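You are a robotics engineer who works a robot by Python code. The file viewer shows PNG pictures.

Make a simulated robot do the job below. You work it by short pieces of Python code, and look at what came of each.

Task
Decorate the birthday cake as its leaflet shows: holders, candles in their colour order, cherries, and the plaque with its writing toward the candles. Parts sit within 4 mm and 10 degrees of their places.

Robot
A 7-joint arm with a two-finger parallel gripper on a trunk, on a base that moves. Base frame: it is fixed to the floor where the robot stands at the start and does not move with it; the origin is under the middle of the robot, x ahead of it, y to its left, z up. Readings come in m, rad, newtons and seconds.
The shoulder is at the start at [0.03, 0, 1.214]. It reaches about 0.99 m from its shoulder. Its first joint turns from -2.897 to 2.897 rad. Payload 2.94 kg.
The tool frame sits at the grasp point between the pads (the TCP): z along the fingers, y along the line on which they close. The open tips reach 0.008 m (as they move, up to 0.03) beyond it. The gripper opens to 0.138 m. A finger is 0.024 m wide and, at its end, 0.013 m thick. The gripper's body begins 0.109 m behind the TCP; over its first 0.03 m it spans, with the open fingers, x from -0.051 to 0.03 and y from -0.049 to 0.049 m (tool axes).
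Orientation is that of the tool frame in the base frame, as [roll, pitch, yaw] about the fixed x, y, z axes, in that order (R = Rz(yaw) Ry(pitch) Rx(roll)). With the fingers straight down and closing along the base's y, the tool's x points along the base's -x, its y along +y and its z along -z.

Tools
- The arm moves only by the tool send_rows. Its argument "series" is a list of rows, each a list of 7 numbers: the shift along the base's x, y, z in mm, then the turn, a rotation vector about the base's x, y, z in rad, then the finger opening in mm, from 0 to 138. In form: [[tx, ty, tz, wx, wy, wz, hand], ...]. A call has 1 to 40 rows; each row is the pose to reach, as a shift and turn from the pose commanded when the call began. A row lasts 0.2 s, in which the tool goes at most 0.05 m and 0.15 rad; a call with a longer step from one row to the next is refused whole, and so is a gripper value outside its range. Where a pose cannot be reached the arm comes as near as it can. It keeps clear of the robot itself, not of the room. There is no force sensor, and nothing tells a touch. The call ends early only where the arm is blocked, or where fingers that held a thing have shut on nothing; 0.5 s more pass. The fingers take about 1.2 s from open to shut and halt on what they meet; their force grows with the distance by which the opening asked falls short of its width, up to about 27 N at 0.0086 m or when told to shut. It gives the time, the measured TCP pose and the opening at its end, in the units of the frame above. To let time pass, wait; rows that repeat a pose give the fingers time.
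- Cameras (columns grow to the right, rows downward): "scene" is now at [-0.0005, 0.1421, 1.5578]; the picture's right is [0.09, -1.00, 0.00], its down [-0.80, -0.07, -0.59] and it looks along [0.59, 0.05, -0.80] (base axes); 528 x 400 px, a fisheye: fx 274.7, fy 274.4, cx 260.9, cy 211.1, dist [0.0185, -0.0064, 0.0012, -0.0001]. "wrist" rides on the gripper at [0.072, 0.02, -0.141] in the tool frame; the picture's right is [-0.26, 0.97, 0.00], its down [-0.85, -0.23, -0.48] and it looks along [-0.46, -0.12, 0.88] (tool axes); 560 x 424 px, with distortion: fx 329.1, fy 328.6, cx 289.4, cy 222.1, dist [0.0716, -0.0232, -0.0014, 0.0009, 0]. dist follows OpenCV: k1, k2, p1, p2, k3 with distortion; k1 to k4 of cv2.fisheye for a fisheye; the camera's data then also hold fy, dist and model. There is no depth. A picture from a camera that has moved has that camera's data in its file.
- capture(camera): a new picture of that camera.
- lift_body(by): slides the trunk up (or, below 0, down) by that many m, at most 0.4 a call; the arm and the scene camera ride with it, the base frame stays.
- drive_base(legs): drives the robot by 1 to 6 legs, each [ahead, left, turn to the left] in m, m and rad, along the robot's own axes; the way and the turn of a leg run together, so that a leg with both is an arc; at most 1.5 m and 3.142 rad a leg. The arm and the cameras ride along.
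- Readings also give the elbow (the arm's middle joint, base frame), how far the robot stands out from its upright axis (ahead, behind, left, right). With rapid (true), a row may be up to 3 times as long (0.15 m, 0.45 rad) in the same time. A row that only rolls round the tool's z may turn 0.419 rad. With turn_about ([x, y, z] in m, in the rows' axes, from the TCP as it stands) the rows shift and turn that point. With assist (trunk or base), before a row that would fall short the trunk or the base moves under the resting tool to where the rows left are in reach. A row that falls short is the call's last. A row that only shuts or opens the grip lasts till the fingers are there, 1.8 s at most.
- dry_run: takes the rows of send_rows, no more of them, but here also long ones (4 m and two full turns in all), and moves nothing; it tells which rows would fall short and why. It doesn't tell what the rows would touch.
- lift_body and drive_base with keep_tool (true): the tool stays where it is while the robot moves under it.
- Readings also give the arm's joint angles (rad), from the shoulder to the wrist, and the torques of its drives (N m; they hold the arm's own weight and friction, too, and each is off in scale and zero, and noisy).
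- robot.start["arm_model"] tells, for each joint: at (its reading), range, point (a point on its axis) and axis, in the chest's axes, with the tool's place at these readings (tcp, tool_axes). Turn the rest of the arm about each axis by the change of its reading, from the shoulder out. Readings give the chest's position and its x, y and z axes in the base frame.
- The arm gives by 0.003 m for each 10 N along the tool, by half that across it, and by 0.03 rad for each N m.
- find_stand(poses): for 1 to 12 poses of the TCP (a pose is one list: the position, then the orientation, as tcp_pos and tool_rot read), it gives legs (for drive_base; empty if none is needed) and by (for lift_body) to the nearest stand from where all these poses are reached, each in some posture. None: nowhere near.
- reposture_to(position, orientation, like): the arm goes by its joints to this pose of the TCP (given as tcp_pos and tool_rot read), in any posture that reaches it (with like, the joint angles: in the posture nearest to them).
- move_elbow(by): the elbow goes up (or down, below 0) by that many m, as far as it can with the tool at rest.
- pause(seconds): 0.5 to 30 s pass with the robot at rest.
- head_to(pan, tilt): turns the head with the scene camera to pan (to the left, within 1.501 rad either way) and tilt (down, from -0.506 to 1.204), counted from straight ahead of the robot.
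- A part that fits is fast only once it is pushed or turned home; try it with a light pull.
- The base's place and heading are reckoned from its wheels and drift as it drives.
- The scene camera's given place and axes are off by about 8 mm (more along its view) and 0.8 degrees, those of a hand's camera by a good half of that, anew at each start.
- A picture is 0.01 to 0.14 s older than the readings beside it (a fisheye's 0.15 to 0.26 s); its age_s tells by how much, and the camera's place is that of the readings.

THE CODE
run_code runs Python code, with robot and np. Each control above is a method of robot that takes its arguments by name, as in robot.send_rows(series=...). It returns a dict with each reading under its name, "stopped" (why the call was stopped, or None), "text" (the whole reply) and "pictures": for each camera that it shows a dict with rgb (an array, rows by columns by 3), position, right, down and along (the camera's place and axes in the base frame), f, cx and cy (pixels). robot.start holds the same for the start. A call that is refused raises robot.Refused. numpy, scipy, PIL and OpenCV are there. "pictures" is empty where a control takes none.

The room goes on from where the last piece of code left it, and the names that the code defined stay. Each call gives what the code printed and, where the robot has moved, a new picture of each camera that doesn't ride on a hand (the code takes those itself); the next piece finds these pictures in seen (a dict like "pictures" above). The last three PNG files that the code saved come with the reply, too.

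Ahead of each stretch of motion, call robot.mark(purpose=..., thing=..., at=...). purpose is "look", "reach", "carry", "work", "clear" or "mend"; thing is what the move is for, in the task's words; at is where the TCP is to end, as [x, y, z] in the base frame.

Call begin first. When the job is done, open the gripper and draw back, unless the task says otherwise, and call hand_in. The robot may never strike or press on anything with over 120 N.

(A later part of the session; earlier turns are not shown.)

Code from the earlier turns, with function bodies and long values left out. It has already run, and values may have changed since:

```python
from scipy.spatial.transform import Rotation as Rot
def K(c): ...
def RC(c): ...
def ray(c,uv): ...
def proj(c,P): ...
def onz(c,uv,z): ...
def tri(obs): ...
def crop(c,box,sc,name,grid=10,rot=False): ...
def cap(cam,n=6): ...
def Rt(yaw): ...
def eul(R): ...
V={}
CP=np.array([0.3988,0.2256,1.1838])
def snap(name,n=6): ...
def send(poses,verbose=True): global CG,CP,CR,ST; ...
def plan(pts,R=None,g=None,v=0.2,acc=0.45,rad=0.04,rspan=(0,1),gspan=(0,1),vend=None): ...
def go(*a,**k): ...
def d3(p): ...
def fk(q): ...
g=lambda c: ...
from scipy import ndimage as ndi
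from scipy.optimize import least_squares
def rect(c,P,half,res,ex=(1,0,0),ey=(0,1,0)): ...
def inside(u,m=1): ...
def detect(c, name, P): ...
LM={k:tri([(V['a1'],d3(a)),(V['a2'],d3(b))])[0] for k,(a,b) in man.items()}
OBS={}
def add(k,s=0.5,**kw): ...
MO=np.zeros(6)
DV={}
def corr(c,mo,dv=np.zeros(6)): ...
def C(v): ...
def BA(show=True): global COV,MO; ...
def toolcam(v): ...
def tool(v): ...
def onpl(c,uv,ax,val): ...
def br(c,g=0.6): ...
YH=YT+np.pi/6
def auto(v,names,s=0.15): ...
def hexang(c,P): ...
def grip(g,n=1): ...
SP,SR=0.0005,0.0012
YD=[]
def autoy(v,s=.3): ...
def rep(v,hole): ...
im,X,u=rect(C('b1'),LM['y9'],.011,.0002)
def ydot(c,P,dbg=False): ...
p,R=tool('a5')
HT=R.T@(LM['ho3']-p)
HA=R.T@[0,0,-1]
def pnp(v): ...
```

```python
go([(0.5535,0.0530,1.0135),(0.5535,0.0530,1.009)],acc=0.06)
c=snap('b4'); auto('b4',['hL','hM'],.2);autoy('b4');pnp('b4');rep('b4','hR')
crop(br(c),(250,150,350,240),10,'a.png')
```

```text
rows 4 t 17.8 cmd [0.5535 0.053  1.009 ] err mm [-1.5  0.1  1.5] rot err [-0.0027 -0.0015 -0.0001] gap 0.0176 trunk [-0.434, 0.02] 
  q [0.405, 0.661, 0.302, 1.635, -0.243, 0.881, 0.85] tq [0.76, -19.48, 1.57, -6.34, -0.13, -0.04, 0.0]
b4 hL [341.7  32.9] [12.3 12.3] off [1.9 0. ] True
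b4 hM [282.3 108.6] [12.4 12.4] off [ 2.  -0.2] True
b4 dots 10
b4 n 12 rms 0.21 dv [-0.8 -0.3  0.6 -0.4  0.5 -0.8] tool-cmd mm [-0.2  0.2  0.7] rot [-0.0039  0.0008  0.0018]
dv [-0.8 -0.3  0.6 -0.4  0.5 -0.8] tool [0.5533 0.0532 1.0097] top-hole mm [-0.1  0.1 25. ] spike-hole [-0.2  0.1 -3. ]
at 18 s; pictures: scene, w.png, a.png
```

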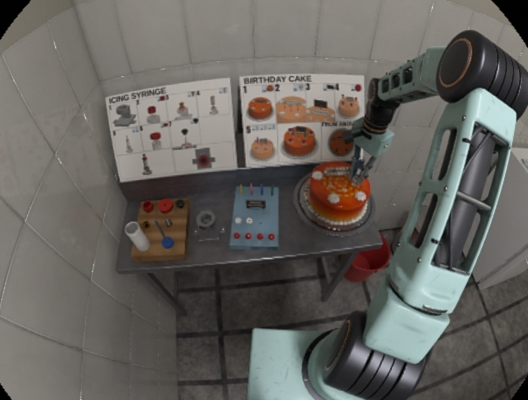

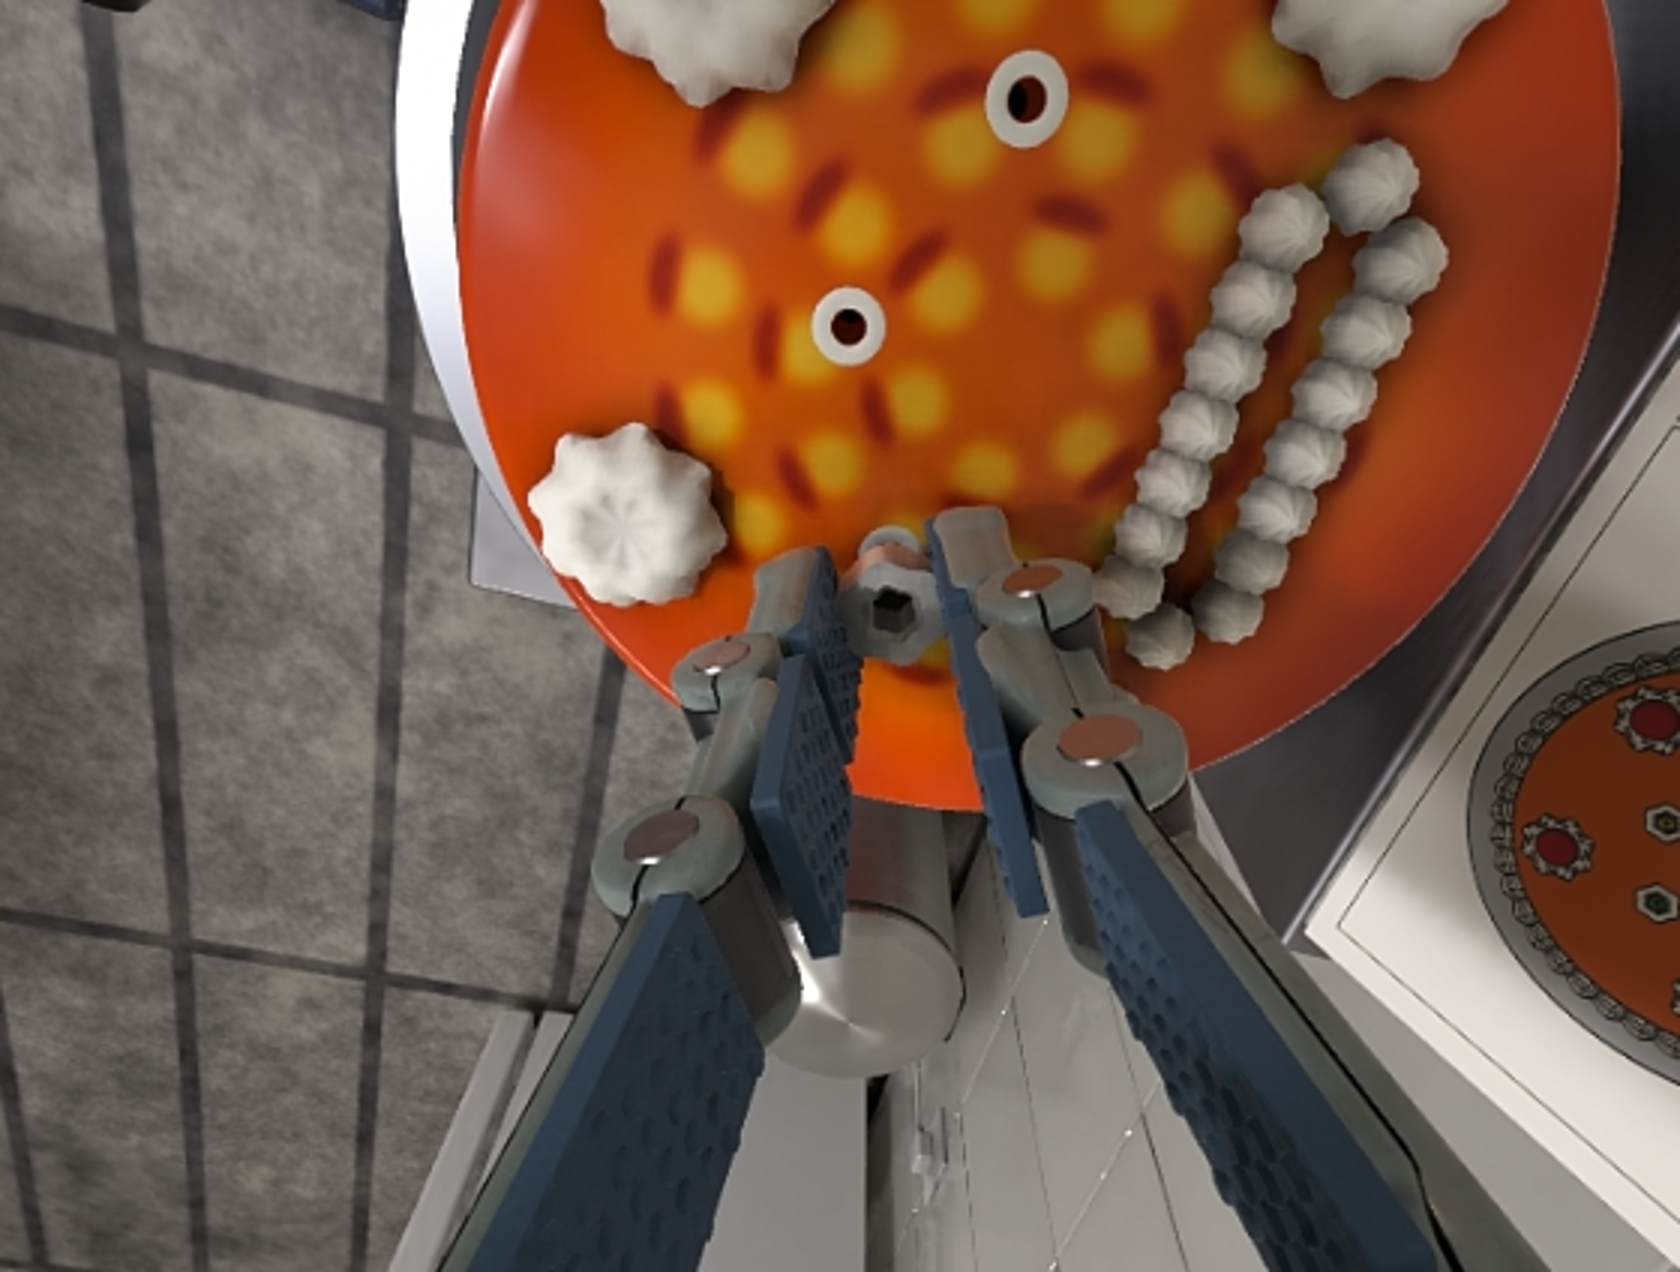

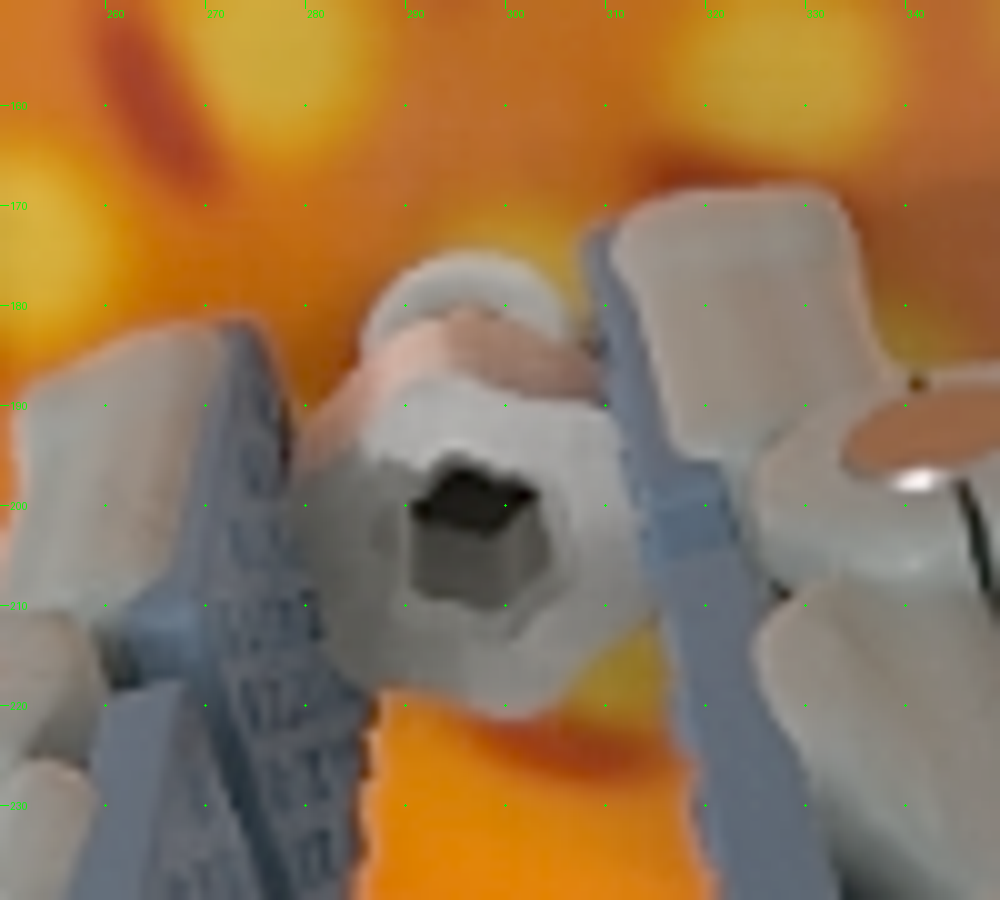

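```python
go([(0.5535,0.0530,0.9965)],acc=0.06)
c=snap('b5'); auto('b5',['hL','hM'],.2);autoy('b5');pnp('b5');rep('b5','hR')
crop(br(c),(250,150,350,240),10,'a.png')
```

```text
rows 5 t 19.0 cmd [0.5535 0.053  0.9965] err mm [-0.4  1.6  1.2] rot err [-0.0012 -0.0032 -0.0001] gap 0.0176 trunk [-0.434, 0.02] 
  q [0.398, 0.682, 0.295, 1.635, -0.248, 0.859, 0.853] tq [0.89, -17.97, 1.53, -5.63, -0.08, 0.12, -0.05]
b5 hL [343.1  31.5] [12.3 12.4] off [-0.4  3.4] True
b5 hM [279.7 112.6] [12.3 12.5] off [0.4 2.4] True
b5 dots 9
b5 n 11 rms 0.29 dv [-0.5  0.9  0.6  0.6  0.4 -1.1] tool-cmd mm [0.6 0.2 1.3] rot [-0.0021 -0.0018 -0.0008]
dv [-0.5  0.9  0.6  0.6  0.4 -1.1] tool [0.5541 0.0532 0.9978] top-hole mm [ 0.7  0.1 13.1] spike-hole [  0.7   0.2 -14.8]
at 19 s; pictures: scene, w.png, a.png
```

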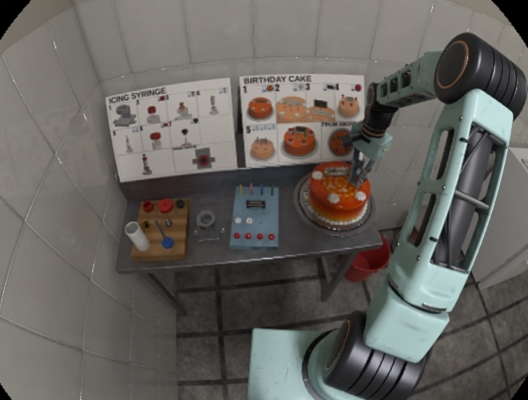

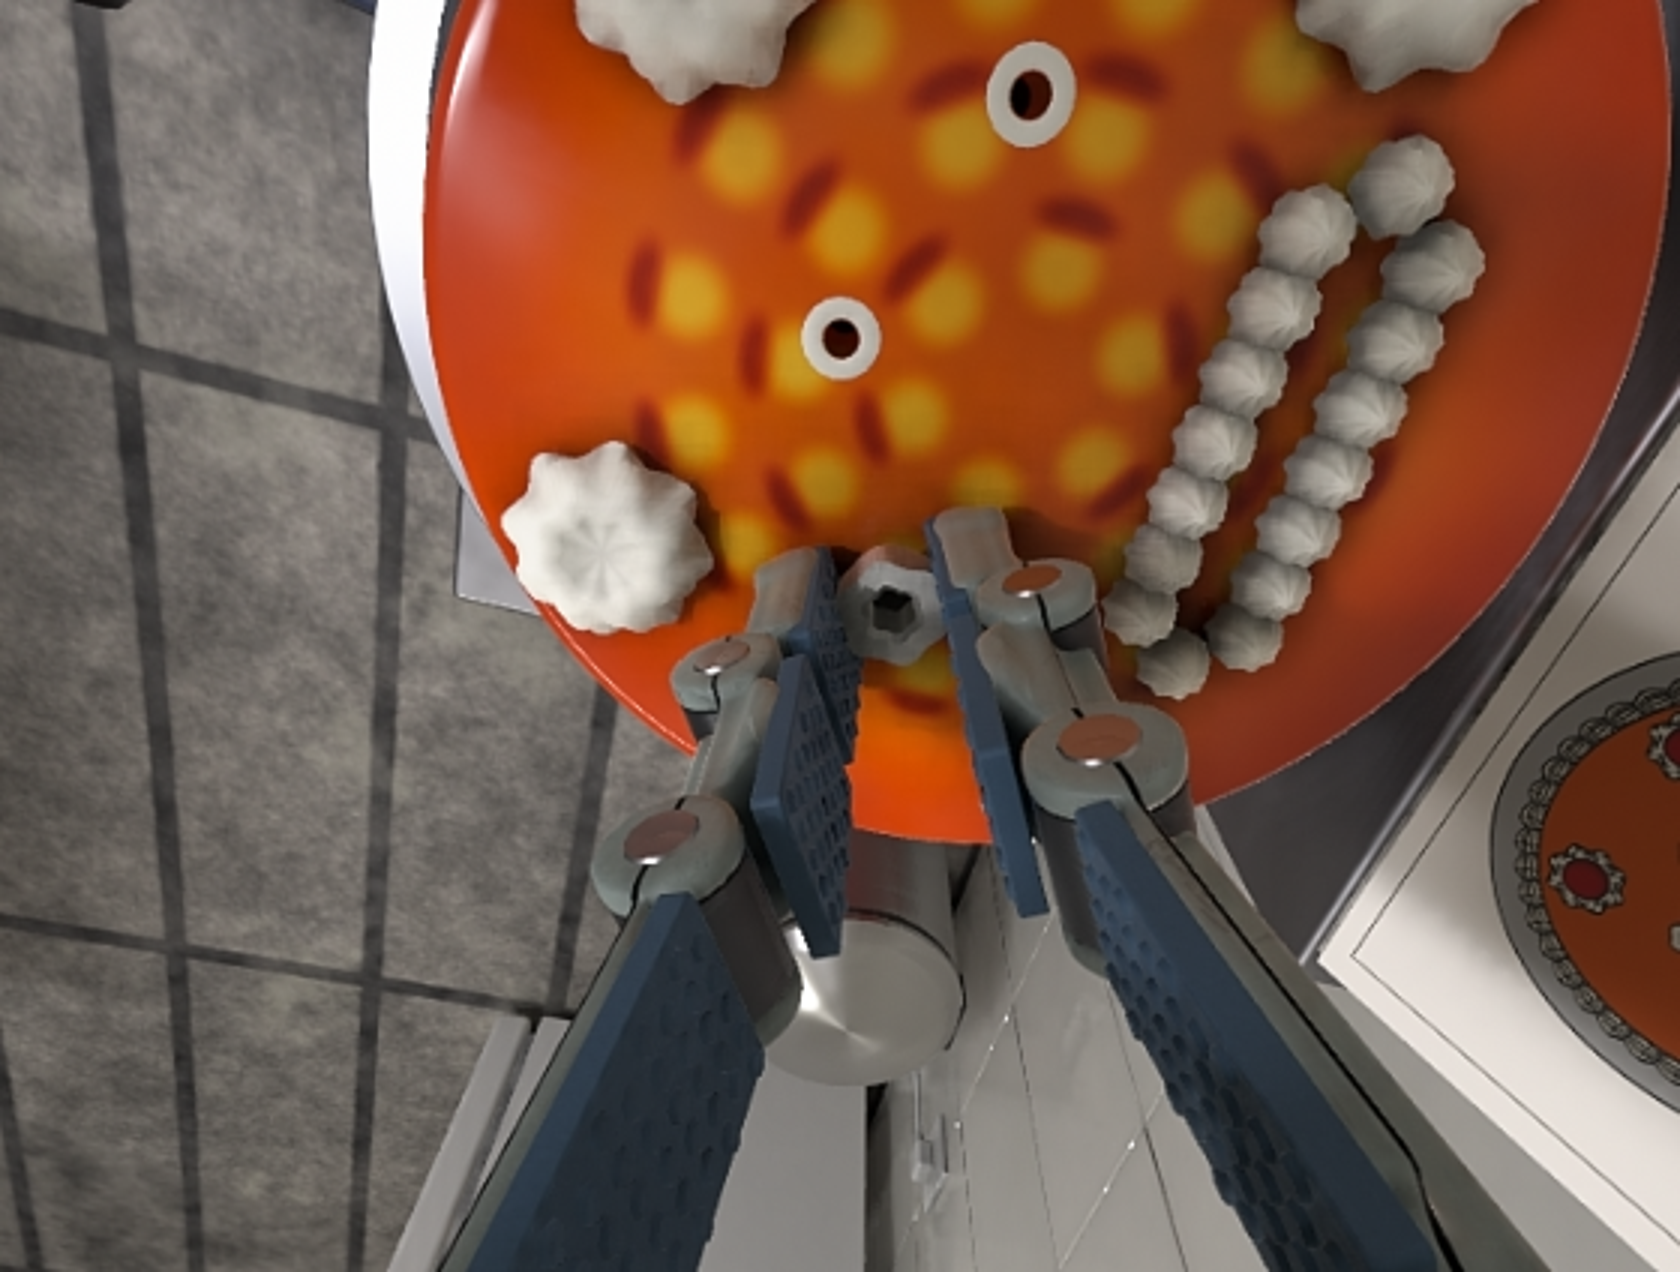

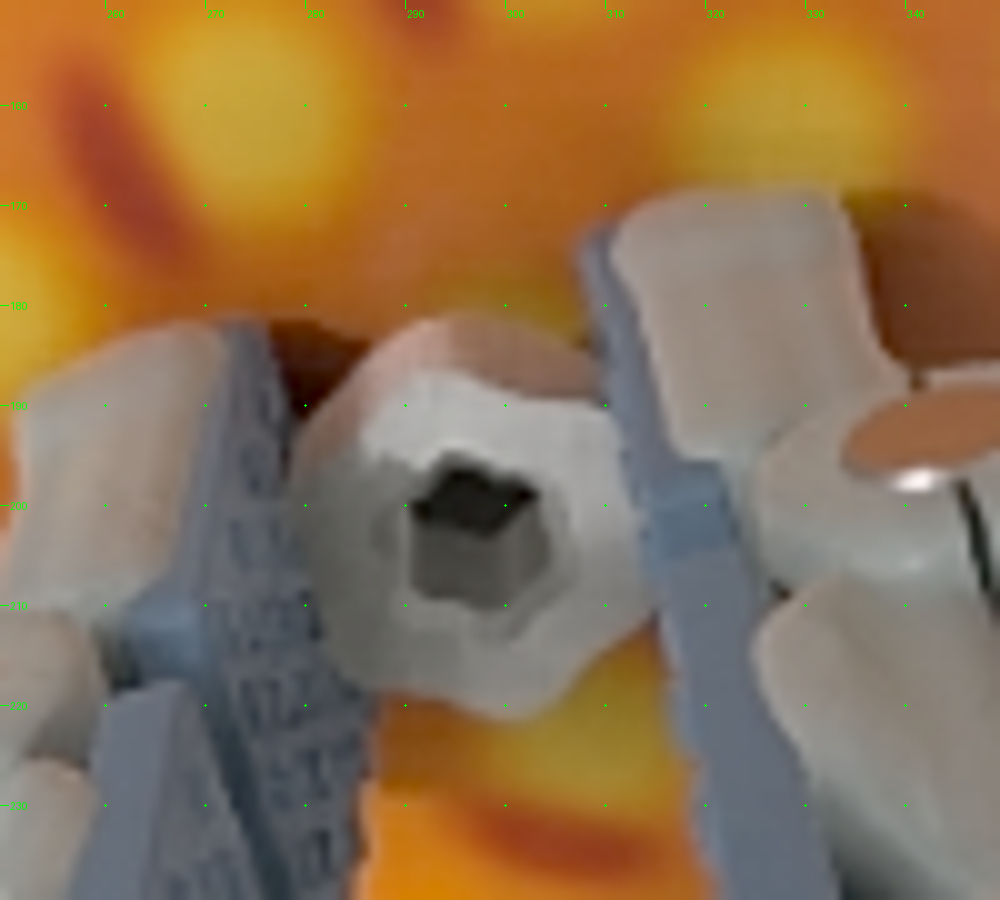

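```python
robot.mark(purpose='work',thing='holder',at=[0.5535,0.053,0.997])
go([(0.5533,0.0530,0.9932)],acc=0.08)
c=snap('b6'); auto('b6',['hL','hM'],.2);autoy('b6');pnp('b6');rep('b6','hR')
crop(br(c),(250,150,350,240),10,'a.png')
import os; os.remove('w.png')
```

```text
rows 3 t 19.7 cmd [0.5533 0.053  0.9932] err mm [-0.3  1.6  4.5] rot err [ 0.0002 -0.0033 -0.0001] gap 0.0176 trunk [-0.434, 0.02] 
  q [0.398, 0.682, 0.295, 1.639, -0.248, 0.855, 0.853] tq [0.92, -14.78, 0.92, -3.41, -0.13, 0.23, 0.1]
b6 hL [343.2  31.5] [12.3 12.4] off [-1.1  1.2] True
b6 hM [279.8 112.6] [12.4 12.5] off [-0.6  0.8] True
b6 dots 10
b6 n 12 rms 0.25 dv [ 0.1  0.5  0.3  0.4 -0.2 -0.9] tool-cmd mm [0.8 0.2 4.6] rot [-0.0022 -0.0039 -0.0011]
dv [ 0.1  0.5  0.3  0.4 -0.2 -0.9] tool [0.5541 0.0532 0.9978] top-hole mm [ 0.7  0.1 13.2] spike-hole [  0.7   0.2 -14.8]
at 20 s; pictures: scene, a.png
```

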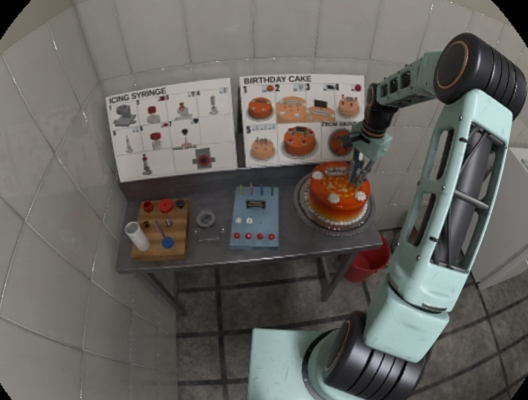

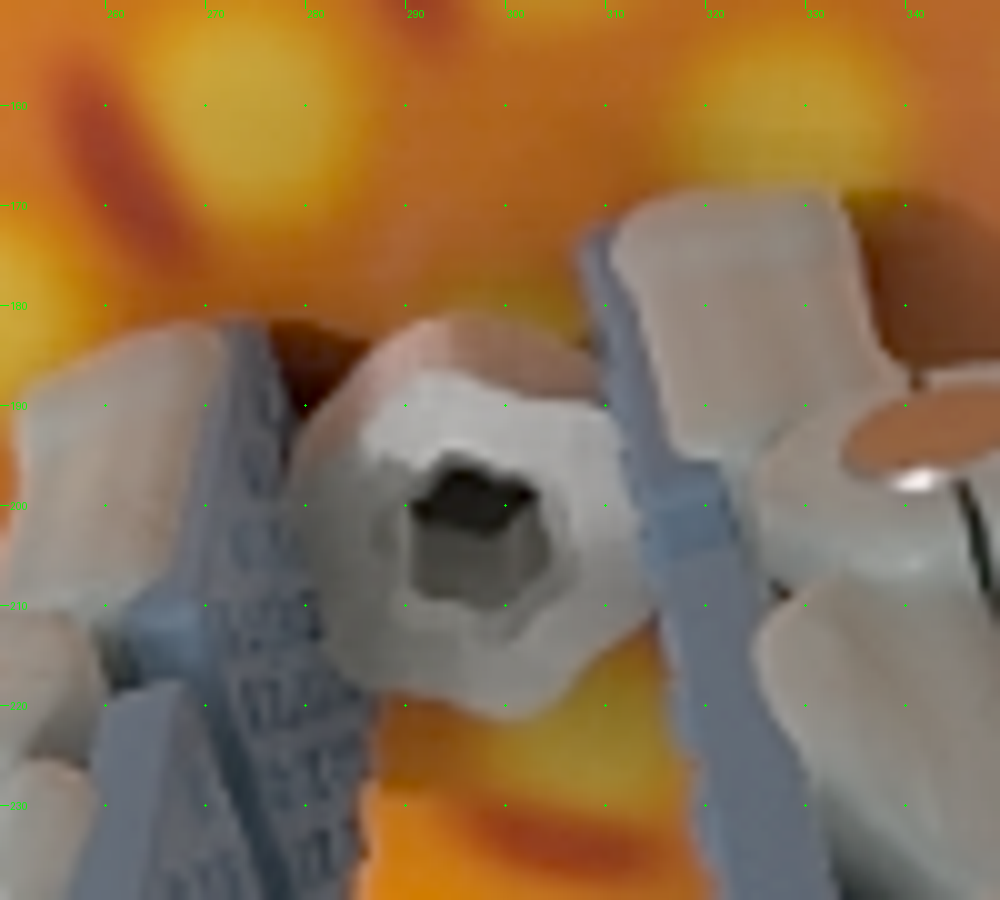

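```python
go([(0.5537,0.0531,0.9997)],acc=0.08)
c=snap('b7'); auto('b7',['hL','hM'],.2);autoy('b7');pnp('b7');rep('b7','hR')
crop(br(c),(250,150,350,240),10,'a.png')
os.remove('w.png')
```

```text
rows 3 t 20.6 cmd [0.5537 0.0531 0.9997] err mm [ 0.7  1.3 -1. ] rot err [-0.0027 -0.0015 -0.0001] gap 0.0176 trunk [-0.434, 0.02] 
  q [0.398, 0.681, 0.293, 1.634, -0.244, 0.864, 0.852] tq [-0.3, -18.61, 1.57, -6.85, -0.01, -0.13, -0.01]
b7 hL [342.9  30.8] [12.3 12.4] off [0.5 1.5] True
b7 hM [279.9 111.7] [12.4 12.5] off [1.  1.1] True
b7 dots 10
b7 n 12 rms 0.28 dv [-0.5  0.3  0.5  0.2  0.3 -1.4] tool-cmd mm [ 0.5 -0.1 -0.7] rot [-0.0038  0.001  -0.0012]
dv [-0.5  0.3  0.5  0.2  0.3 -1.4] tool [0.5542 0.053  0.999 ] top-hole mm [ 0.8 -0.1 14.3] spike-hole [  0.7  -0.1 -13.7]
at 21 s; pictures: scene, a.png
```

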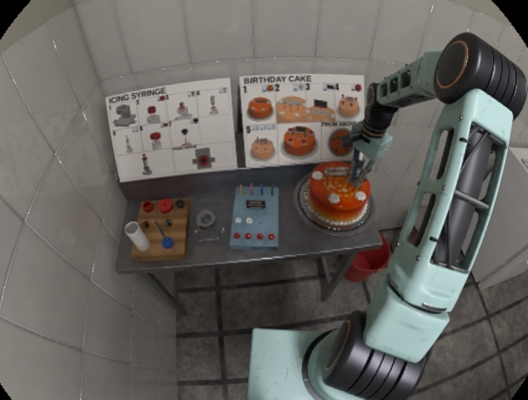

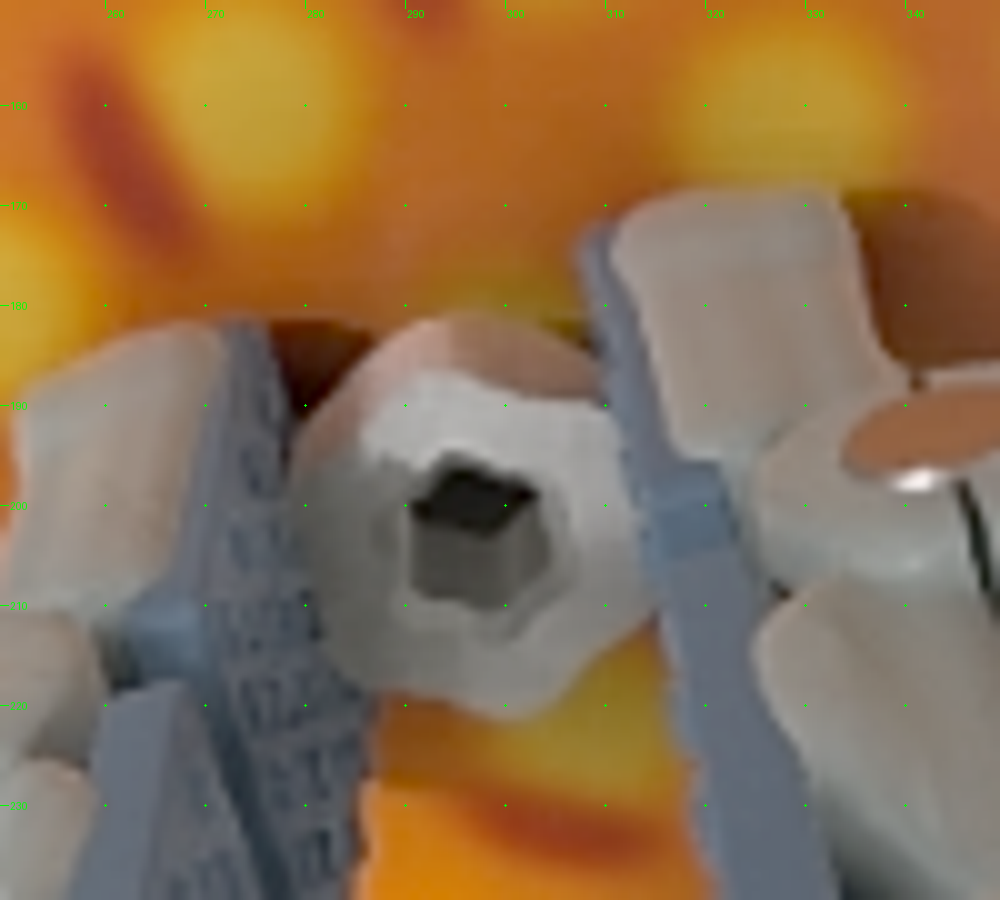

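```python
def cake(v,holes=('hL','hM'),hole=None,keep=False):
    c=snap(v); 
    for k in holes:
        o=detect(C(v),k,LM[k])
        if o is not None and o[1][1]/o[1][0]<1.05 and 12<o[1][0]<13: OBS[v,k]=(o[0],.2)
    autoy(v);pnp(v)
    if hole: rep(v,hole)
    crop(br(c),(240,140,360,250),9,'a.png')
    if not keep: os.remove('w.png')
    return c
go([(0.5537,0.0531,1.014)],acc=0.1)
c=cake('b8',hole='hR')
```

```text
rows 4 t 21.7 cmd [0.5537 0.0531 1.014 ] err mm [ 0.4  0.1 -1.4] rot err [-0.0027 -0.0015 -0.0001] gap 0.0176 trunk [-0.434, 0.02] 
  q [0.401, 0.658, 0.298, 1.628, -0.236, 0.892, 0.845] tq [0.36, -19.28, 1.89, -6.61, -0.08, 0.06, -0.03]
b8 dots 11
b8 n 13 rms 0.45 dv [-0.7  0.3  0.5  0.3  0.3 -7.3] tool-cmd mm [ 0.2 -0.  -0.8] rot [-0.0026 -0.0002 -0.0072]
dv [-0.7  0.3  0.5  0.3  0.3 -7.3] tool [0.5539 0.0531 1.0132] top-hole mm [ 0.5  0.  28.6] spike-hole [0.4 0.  0.6]
at 22 s; pictures: scene, a.png
```

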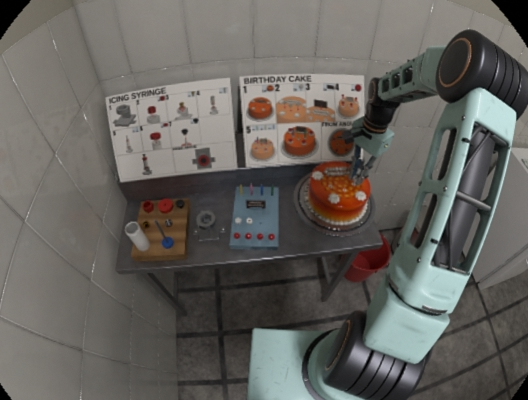

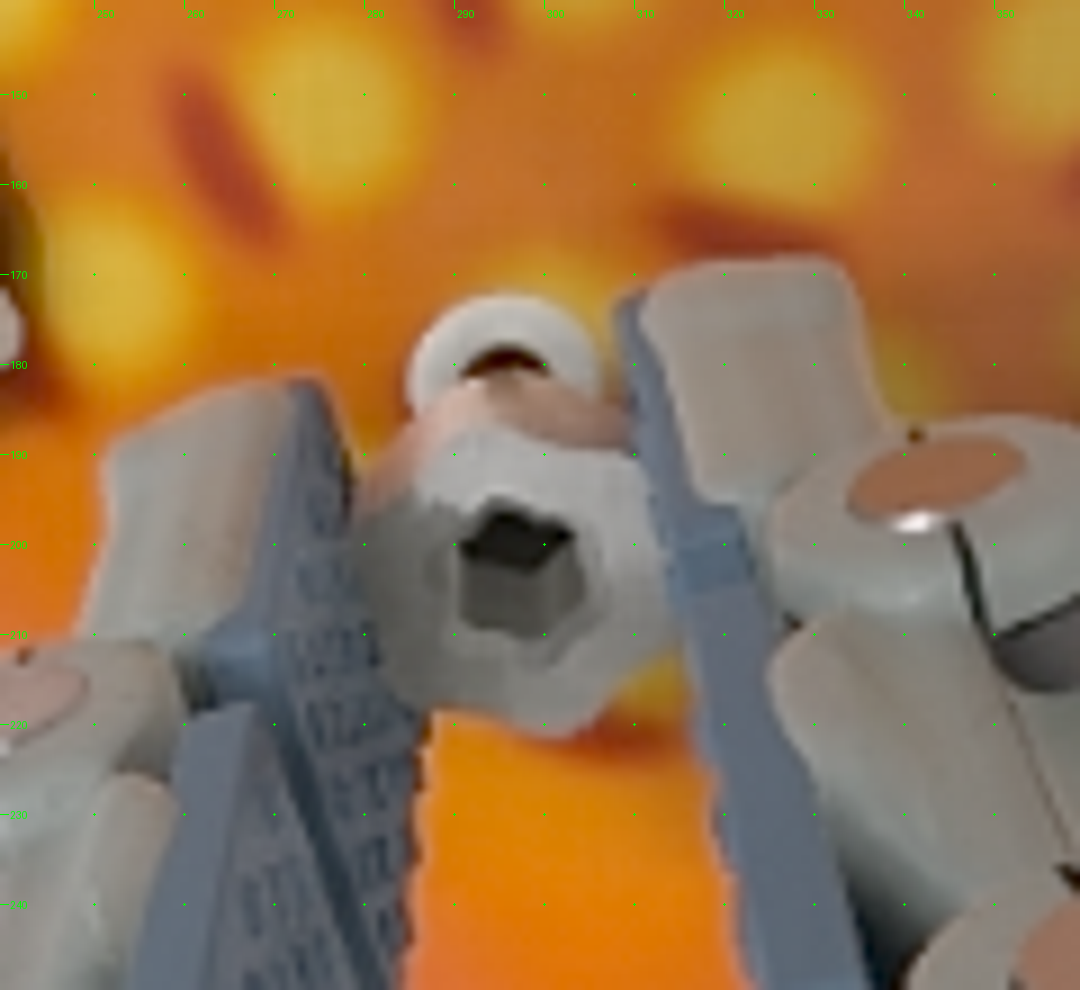

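```python
CC=np.array([0.558,0.0948,0]);TH={};THN=0.
CK=YD+['hL','hM','hR','rFL','rFR','rBL','rBR']
def rotc(P,th): return CC+(np.array(P)-CC)@Rot.from_euler('z',th).as_matrix().T
def L(k): return rotc(LM[k],THN) if k in CK else LM[k]
def pnp(v):
    global THN
    ks=[k for vv,k in OBS if vv==v]; P0=np.array([LM[k] for k in ks]); ck=np.array([k in CK for k in ks])
    def res(d):
        P=np.where(ck[:,None],rotc(P0,d[6]),P0)
        e=(proj(corr(V[v],MO,d[:6]),P)-np.array([OBS[v,k][0] for k in ks]))/np.array([OBS[v,k][1] for k in ks])[:,None]
        return np.r_[d[:3]/SP,d[3:6]/SR,(d[6]-THN)/.01,e.ravel()]
    o=least_squares(res,np.r_[np.zeros(6),THN],x_scale=.001,loss='soft_l1',f_scale=2.);DV[v]=o.x[:6];THN=TH[v]=o.x[6]
    print(v,'n',len(ks),'rms',np.round(np.sqrt(np.mean(o.fun[7:]**2)),2),'dv',np.round(o.x*1000,1),'tool-cmd mm',np.round((tool(v)[0]-V[v]['cp'])*1000,1),'rot',Rot.from_matrix(tool(v)[1]@V[v]['cr'].T).as_rotvec())
def rep(v,hole):
    p,R=tool(v);print('tool',p,'top-hole mm',np.round((p+R@HT-L(hole))*1000,1),'spike-hole',np.round((p+R@(HT+HA*.027)-L(hole))*1000,1))
go([(0.5535,0.0531,0.9875)],acc=0.06,v=0.02)
c=cake('b9',hole='hR')
```

```text
rows 9 t 23.7 cmd [0.5535 0.0531 0.9875] err mm [1.8 0.4 7.9] rot err [-0.0024 -0.0095 -0.0031] gap 0.0166 trunk [-0.434, 0.02] 
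  q [0.41, 0.689, 0.311, 1.637, -0.265, 0.848, 0.869] tq [0.8, -10.83, 0.73, -0.41, 0.02, 0.65, -0.08]
b9 dots 8
b9 n 10 rms 0.22 dv [ 1.2 -0.5  0.6 -0.5 -0.8 -0.3 80.8] tool-cmd mm [ 2.4 -0.6  8.4] rot [-0.003  -0.0098 -0.0007]
tool [0.5559 0.0525 0.9959] top-hole mm [-0.8 -0.4 11.3] spike-hole [ -0.6  -0.4 -15.7]
at 24 s; pictures: scene, a.png
```

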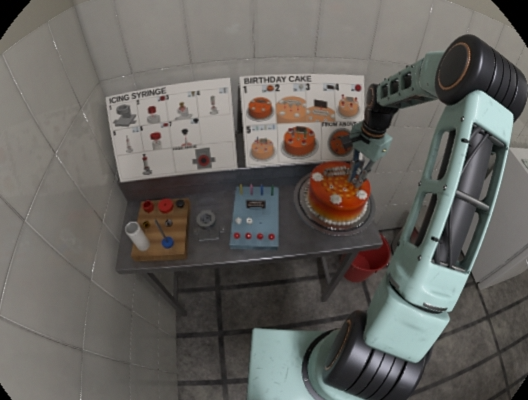

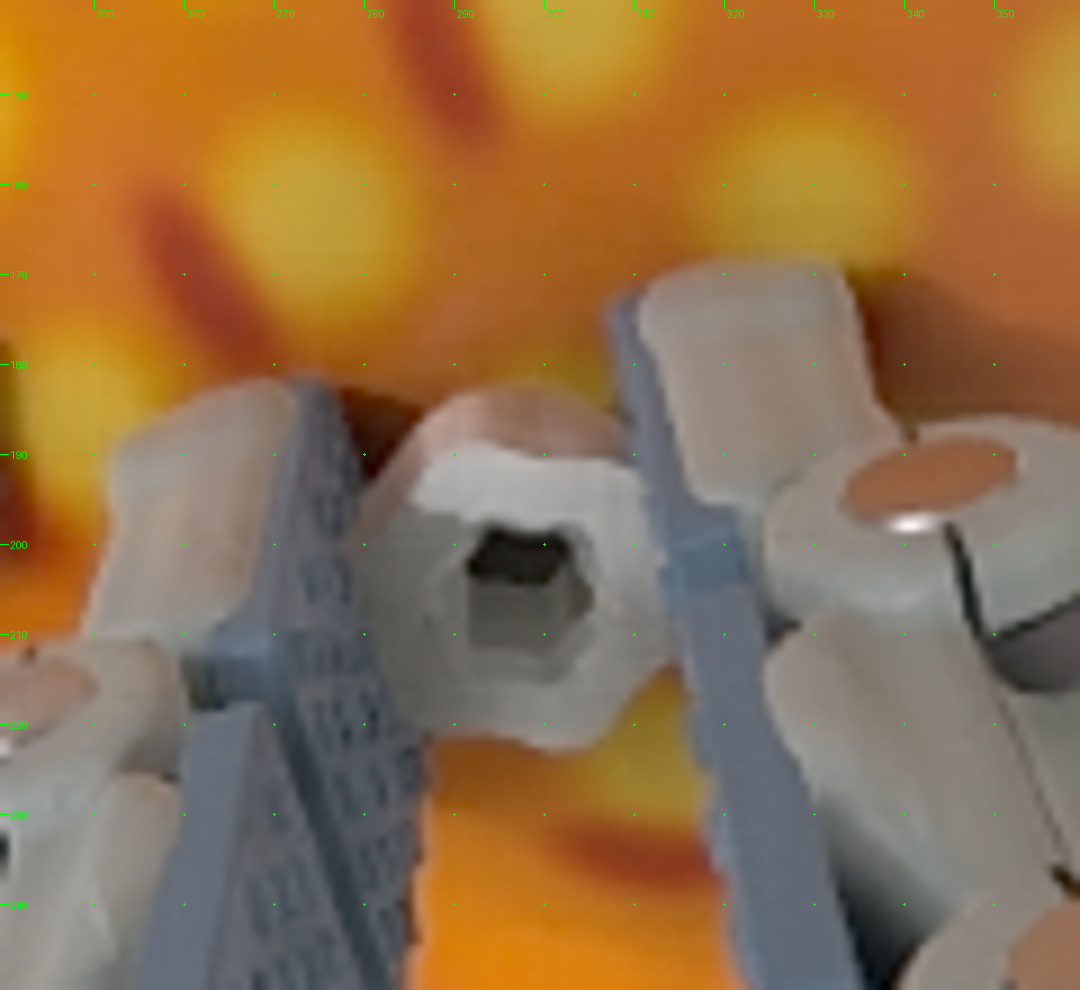

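```python
def autoy(v,s=.3):
    n=0
    for k in YD:
        o=ydot(C(v),L(k))
        if o is not None and any(kk==k and vv in('a1','a2','b1','b2') for vv,kk in OBS): OBS[v,k]=(o[0],s);n+=1
def cake(v,holes=('hL','hM'),hole=None,keep=False,new=True):
    c=snap(v) if new else V[v]
    for it in range(2):
        for k in holes:
            o=detect(C(v),k,L(k))
            if o is not None and o[1][1]/o[1][0]<1.05 and 12<o[1][0]<13: OBS[v,k]=(o[0],.2)
        autoy(v)
        import io,contextlib
        with contextlib.redirect_stdout(io.StringIO()) as f: pnp(v)
    print(f.getvalue().strip())
    if hole: rep(v,hole)
    crop(br(c),(240,140,360,250),9,'a.png')
    if not keep and os.path.exists('w.png'): os.remove('w.png')
    return c
go([(0.5555,0.0527,0.9982)],acc=0.08)
c=cake('b10',hole='hR')
```

```text
rows 4 t 24.9 cmd [0.5555 0.0527 0.9982] err mm [ 0.9  0.8 -0.2] rot err [-0.0019 -0.0009 -0.0001] gap 0.0166 trunk [-0.434, 0.02] 
  q [0.41, 0.689, 0.312, 1.627, -0.26, 0.867, 0.862] tq [0.53, -19.38, 1.95, -6.23, 0.01, -0.08, -0.04]
b10 n 12 rms 0.16 dv [-0.5  0.5  0.   0.4  0.4  0.  71.3] tool-cmd mm [ 0.9  0.  -0.4] rot [-0.0015  0.0011 -0.0003]
tool [0.5564 0.0527 0.9978] top-hole mm [ 0.1 -0.2 13.1] spike-hole [ -0.1  -0.1 -13.9]
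at 25 s; pictures: scene, a.png
```

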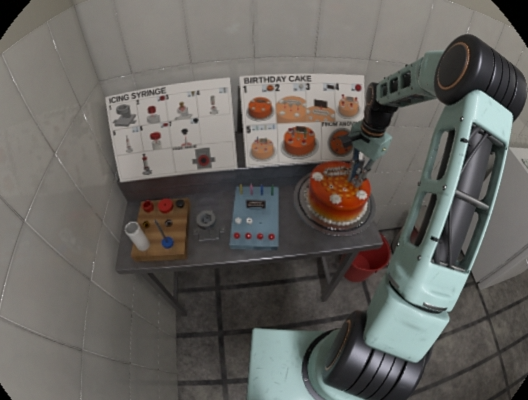

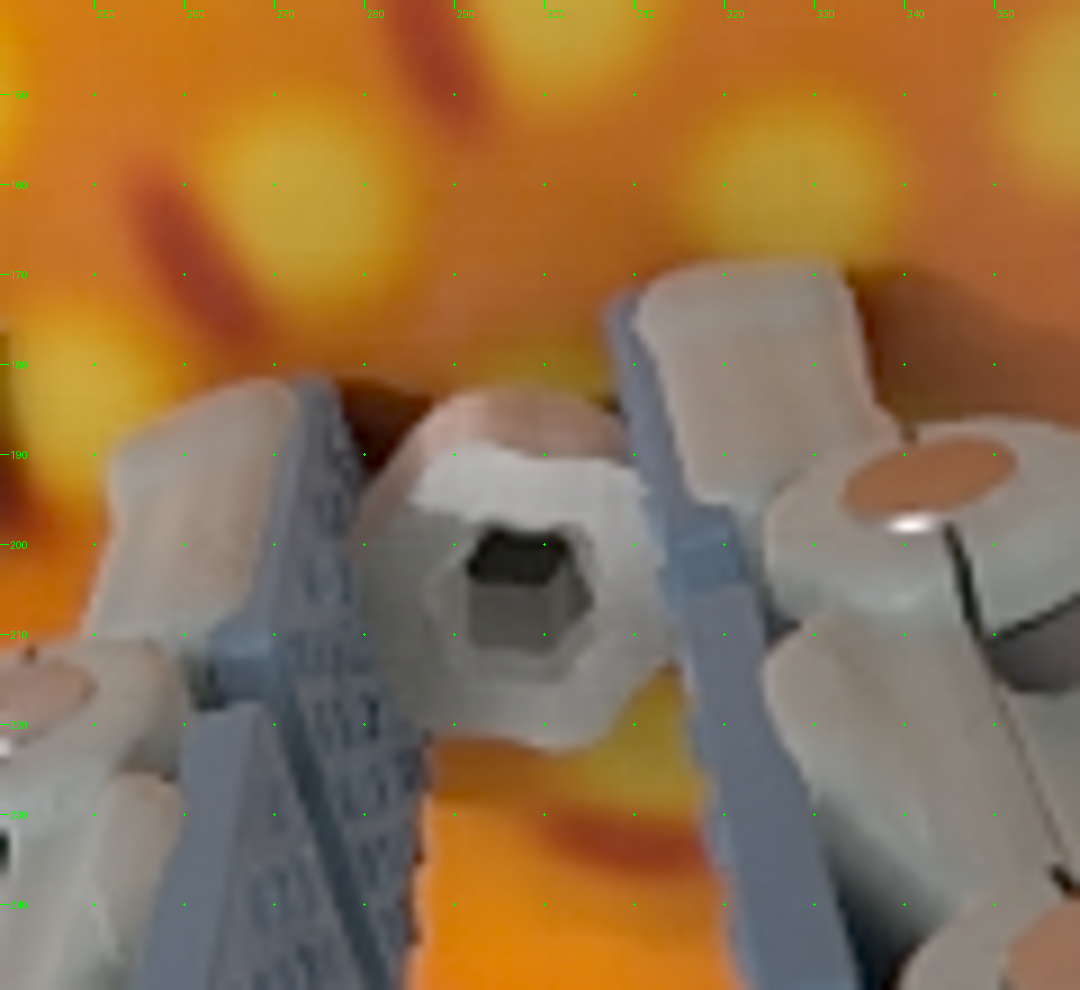

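```python
go([(0.5559,0.0527,0.9952)],acc=0.08)
robot.mark(purpose='clear',thing='holder',at=[0.5559,0.0527,1.05])
grip(28)
c=cake('b11',hole='hR')
```

```text
rows 2 t 25.6 cmd [0.5559 0.0527 0.9952] err mm [-0.1 -1.9  0.5] rot err [-0.0011 -0.0018 -0.0001] gap 0.0166 trunk [-0.434, 0.02] 
  q [0.408, 0.693, 0.311, 1.627, -0.262, 0.862, 0.864] tq [-0.01, -18.24, 1.8, -5.89, -0.18, -0.17, 0.05]
rows 1 t 26.2 cmd [0.5559 0.0527 0.9952] err mm [-0.5  1.4  1.3] rot err [-0.0011 -0.0018 -0.0001] gap 0.0277 trunk [-0.434, 0.02] 
  q [0.408, 0.691, 0.311, 1.628, -0.262, 0.862, 0.864] tq [0.23, -17.5, 1.9, -5.68, -0.1, -0.01, -0.03]
b11 n 12 rms 0.18 dv [-0.6  0.3  0.3  0.2  0.4 -0.  72.3] tool-cmd mm [0.4 0.  1.4] rot [-0.0024 -0.0004  0.0007]
tool [0.5563 0.0527 0.9966] top-hole mm [-0.  -0.1 12. ] spike-hole [ -0.1  -0.1 -15. ]
at 26 s; pictures: scene, a.png
```

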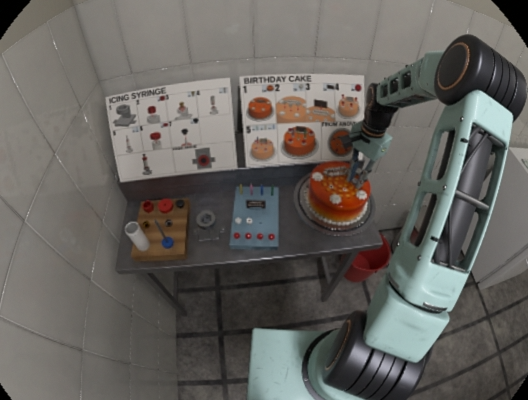

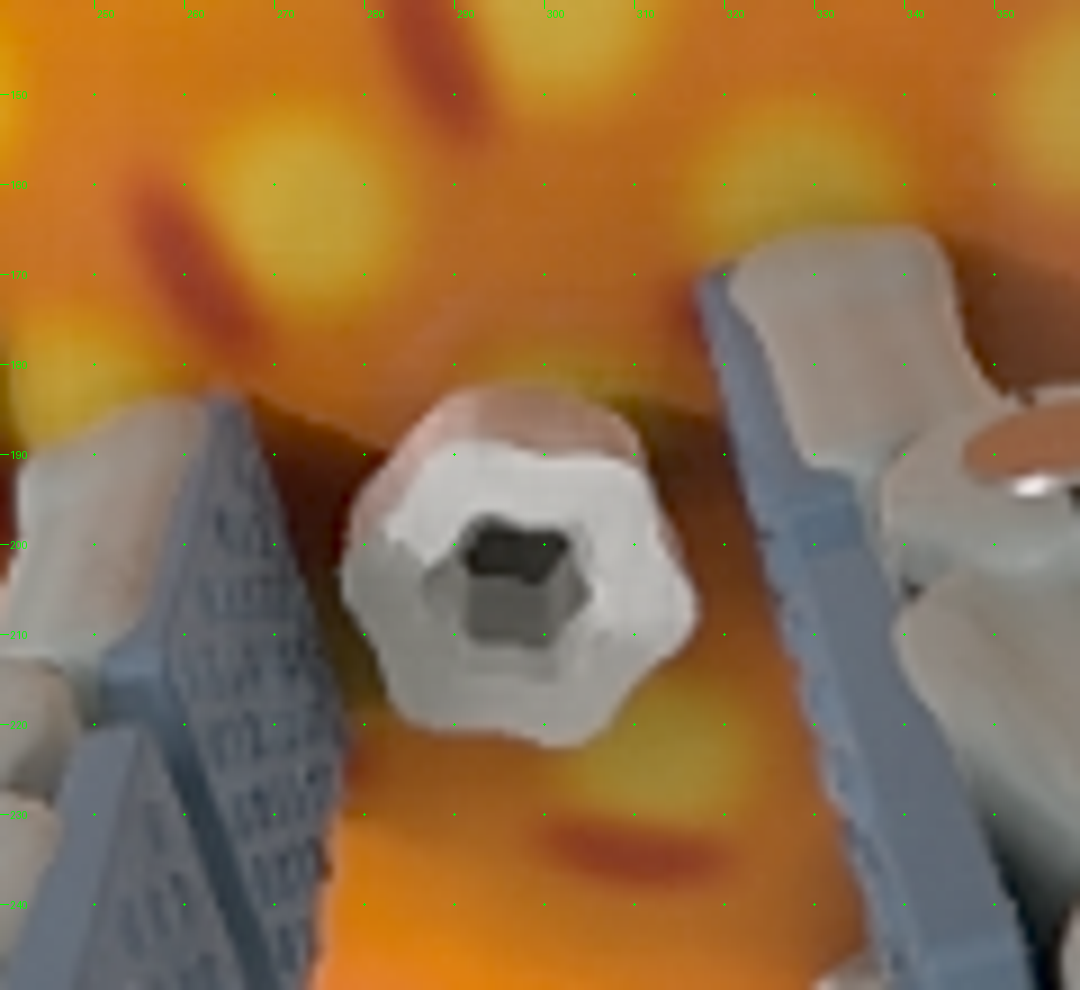

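```python
FC=np.array([0.0003,0.0016,0])
def tray(v,names,keep=False):
    c=snap(v)
    for k in names:
        o=detect(C(v),k,LM[k])
        if o is not None and o[1][1]/o[1][0]<1.05: OBS[v,k]=(o[0],.25)
    pnp(v);crop(br(c),(240,140,360,250),9,'a.png')
    if not keep: os.remove('w.png')
    return c
R=Rt(YH);T=LM['ho2']-R@FC;T[2]=0.860
robot.mark(purpose='reach',thing='holder',at=list(map(float,T)))
go([(CP[0],CP[1],1.06),(T[0],T[1],1.06),T],R=R,g=31,rad=[0.04,0.12],acc=0.2,rspan=(0.12,0.8),gspan=(.12,.2))
c=tray('c1',['ch1','ch2','ch3','ch4','ho1'],True)
p,R=tool('c1');print(R.T@(LM['ho2']-p))
```

```text
rows 19 t 30.4 cmd [0.4844 0.3684 0.86  ] err mm [-2.2  0.9  1. ] rot err [-0.0017 -0.003  -0.0003] gap 0.0307 trunk [-0.434, 0.02] 
  q [-0.272, 0.892, 0.229, 1.744, -0.354, 0.545, 1.733] tq [0.19, -19.97, 1.64, -5.14, -0.16, -0.07, 0.06]
c1 n 3 rms 0.46 dv [-0.4  0.1 -0.4  0.5  0.2 -0.5 72.3] tool-cmd mm [-0.4  0.6 -0.1] rot [-0.0016 -0.0029 -0.0019]
[-0.0004  0.0016  0.0111]
at 30 s; pictures: scene, w.png, a.png
```

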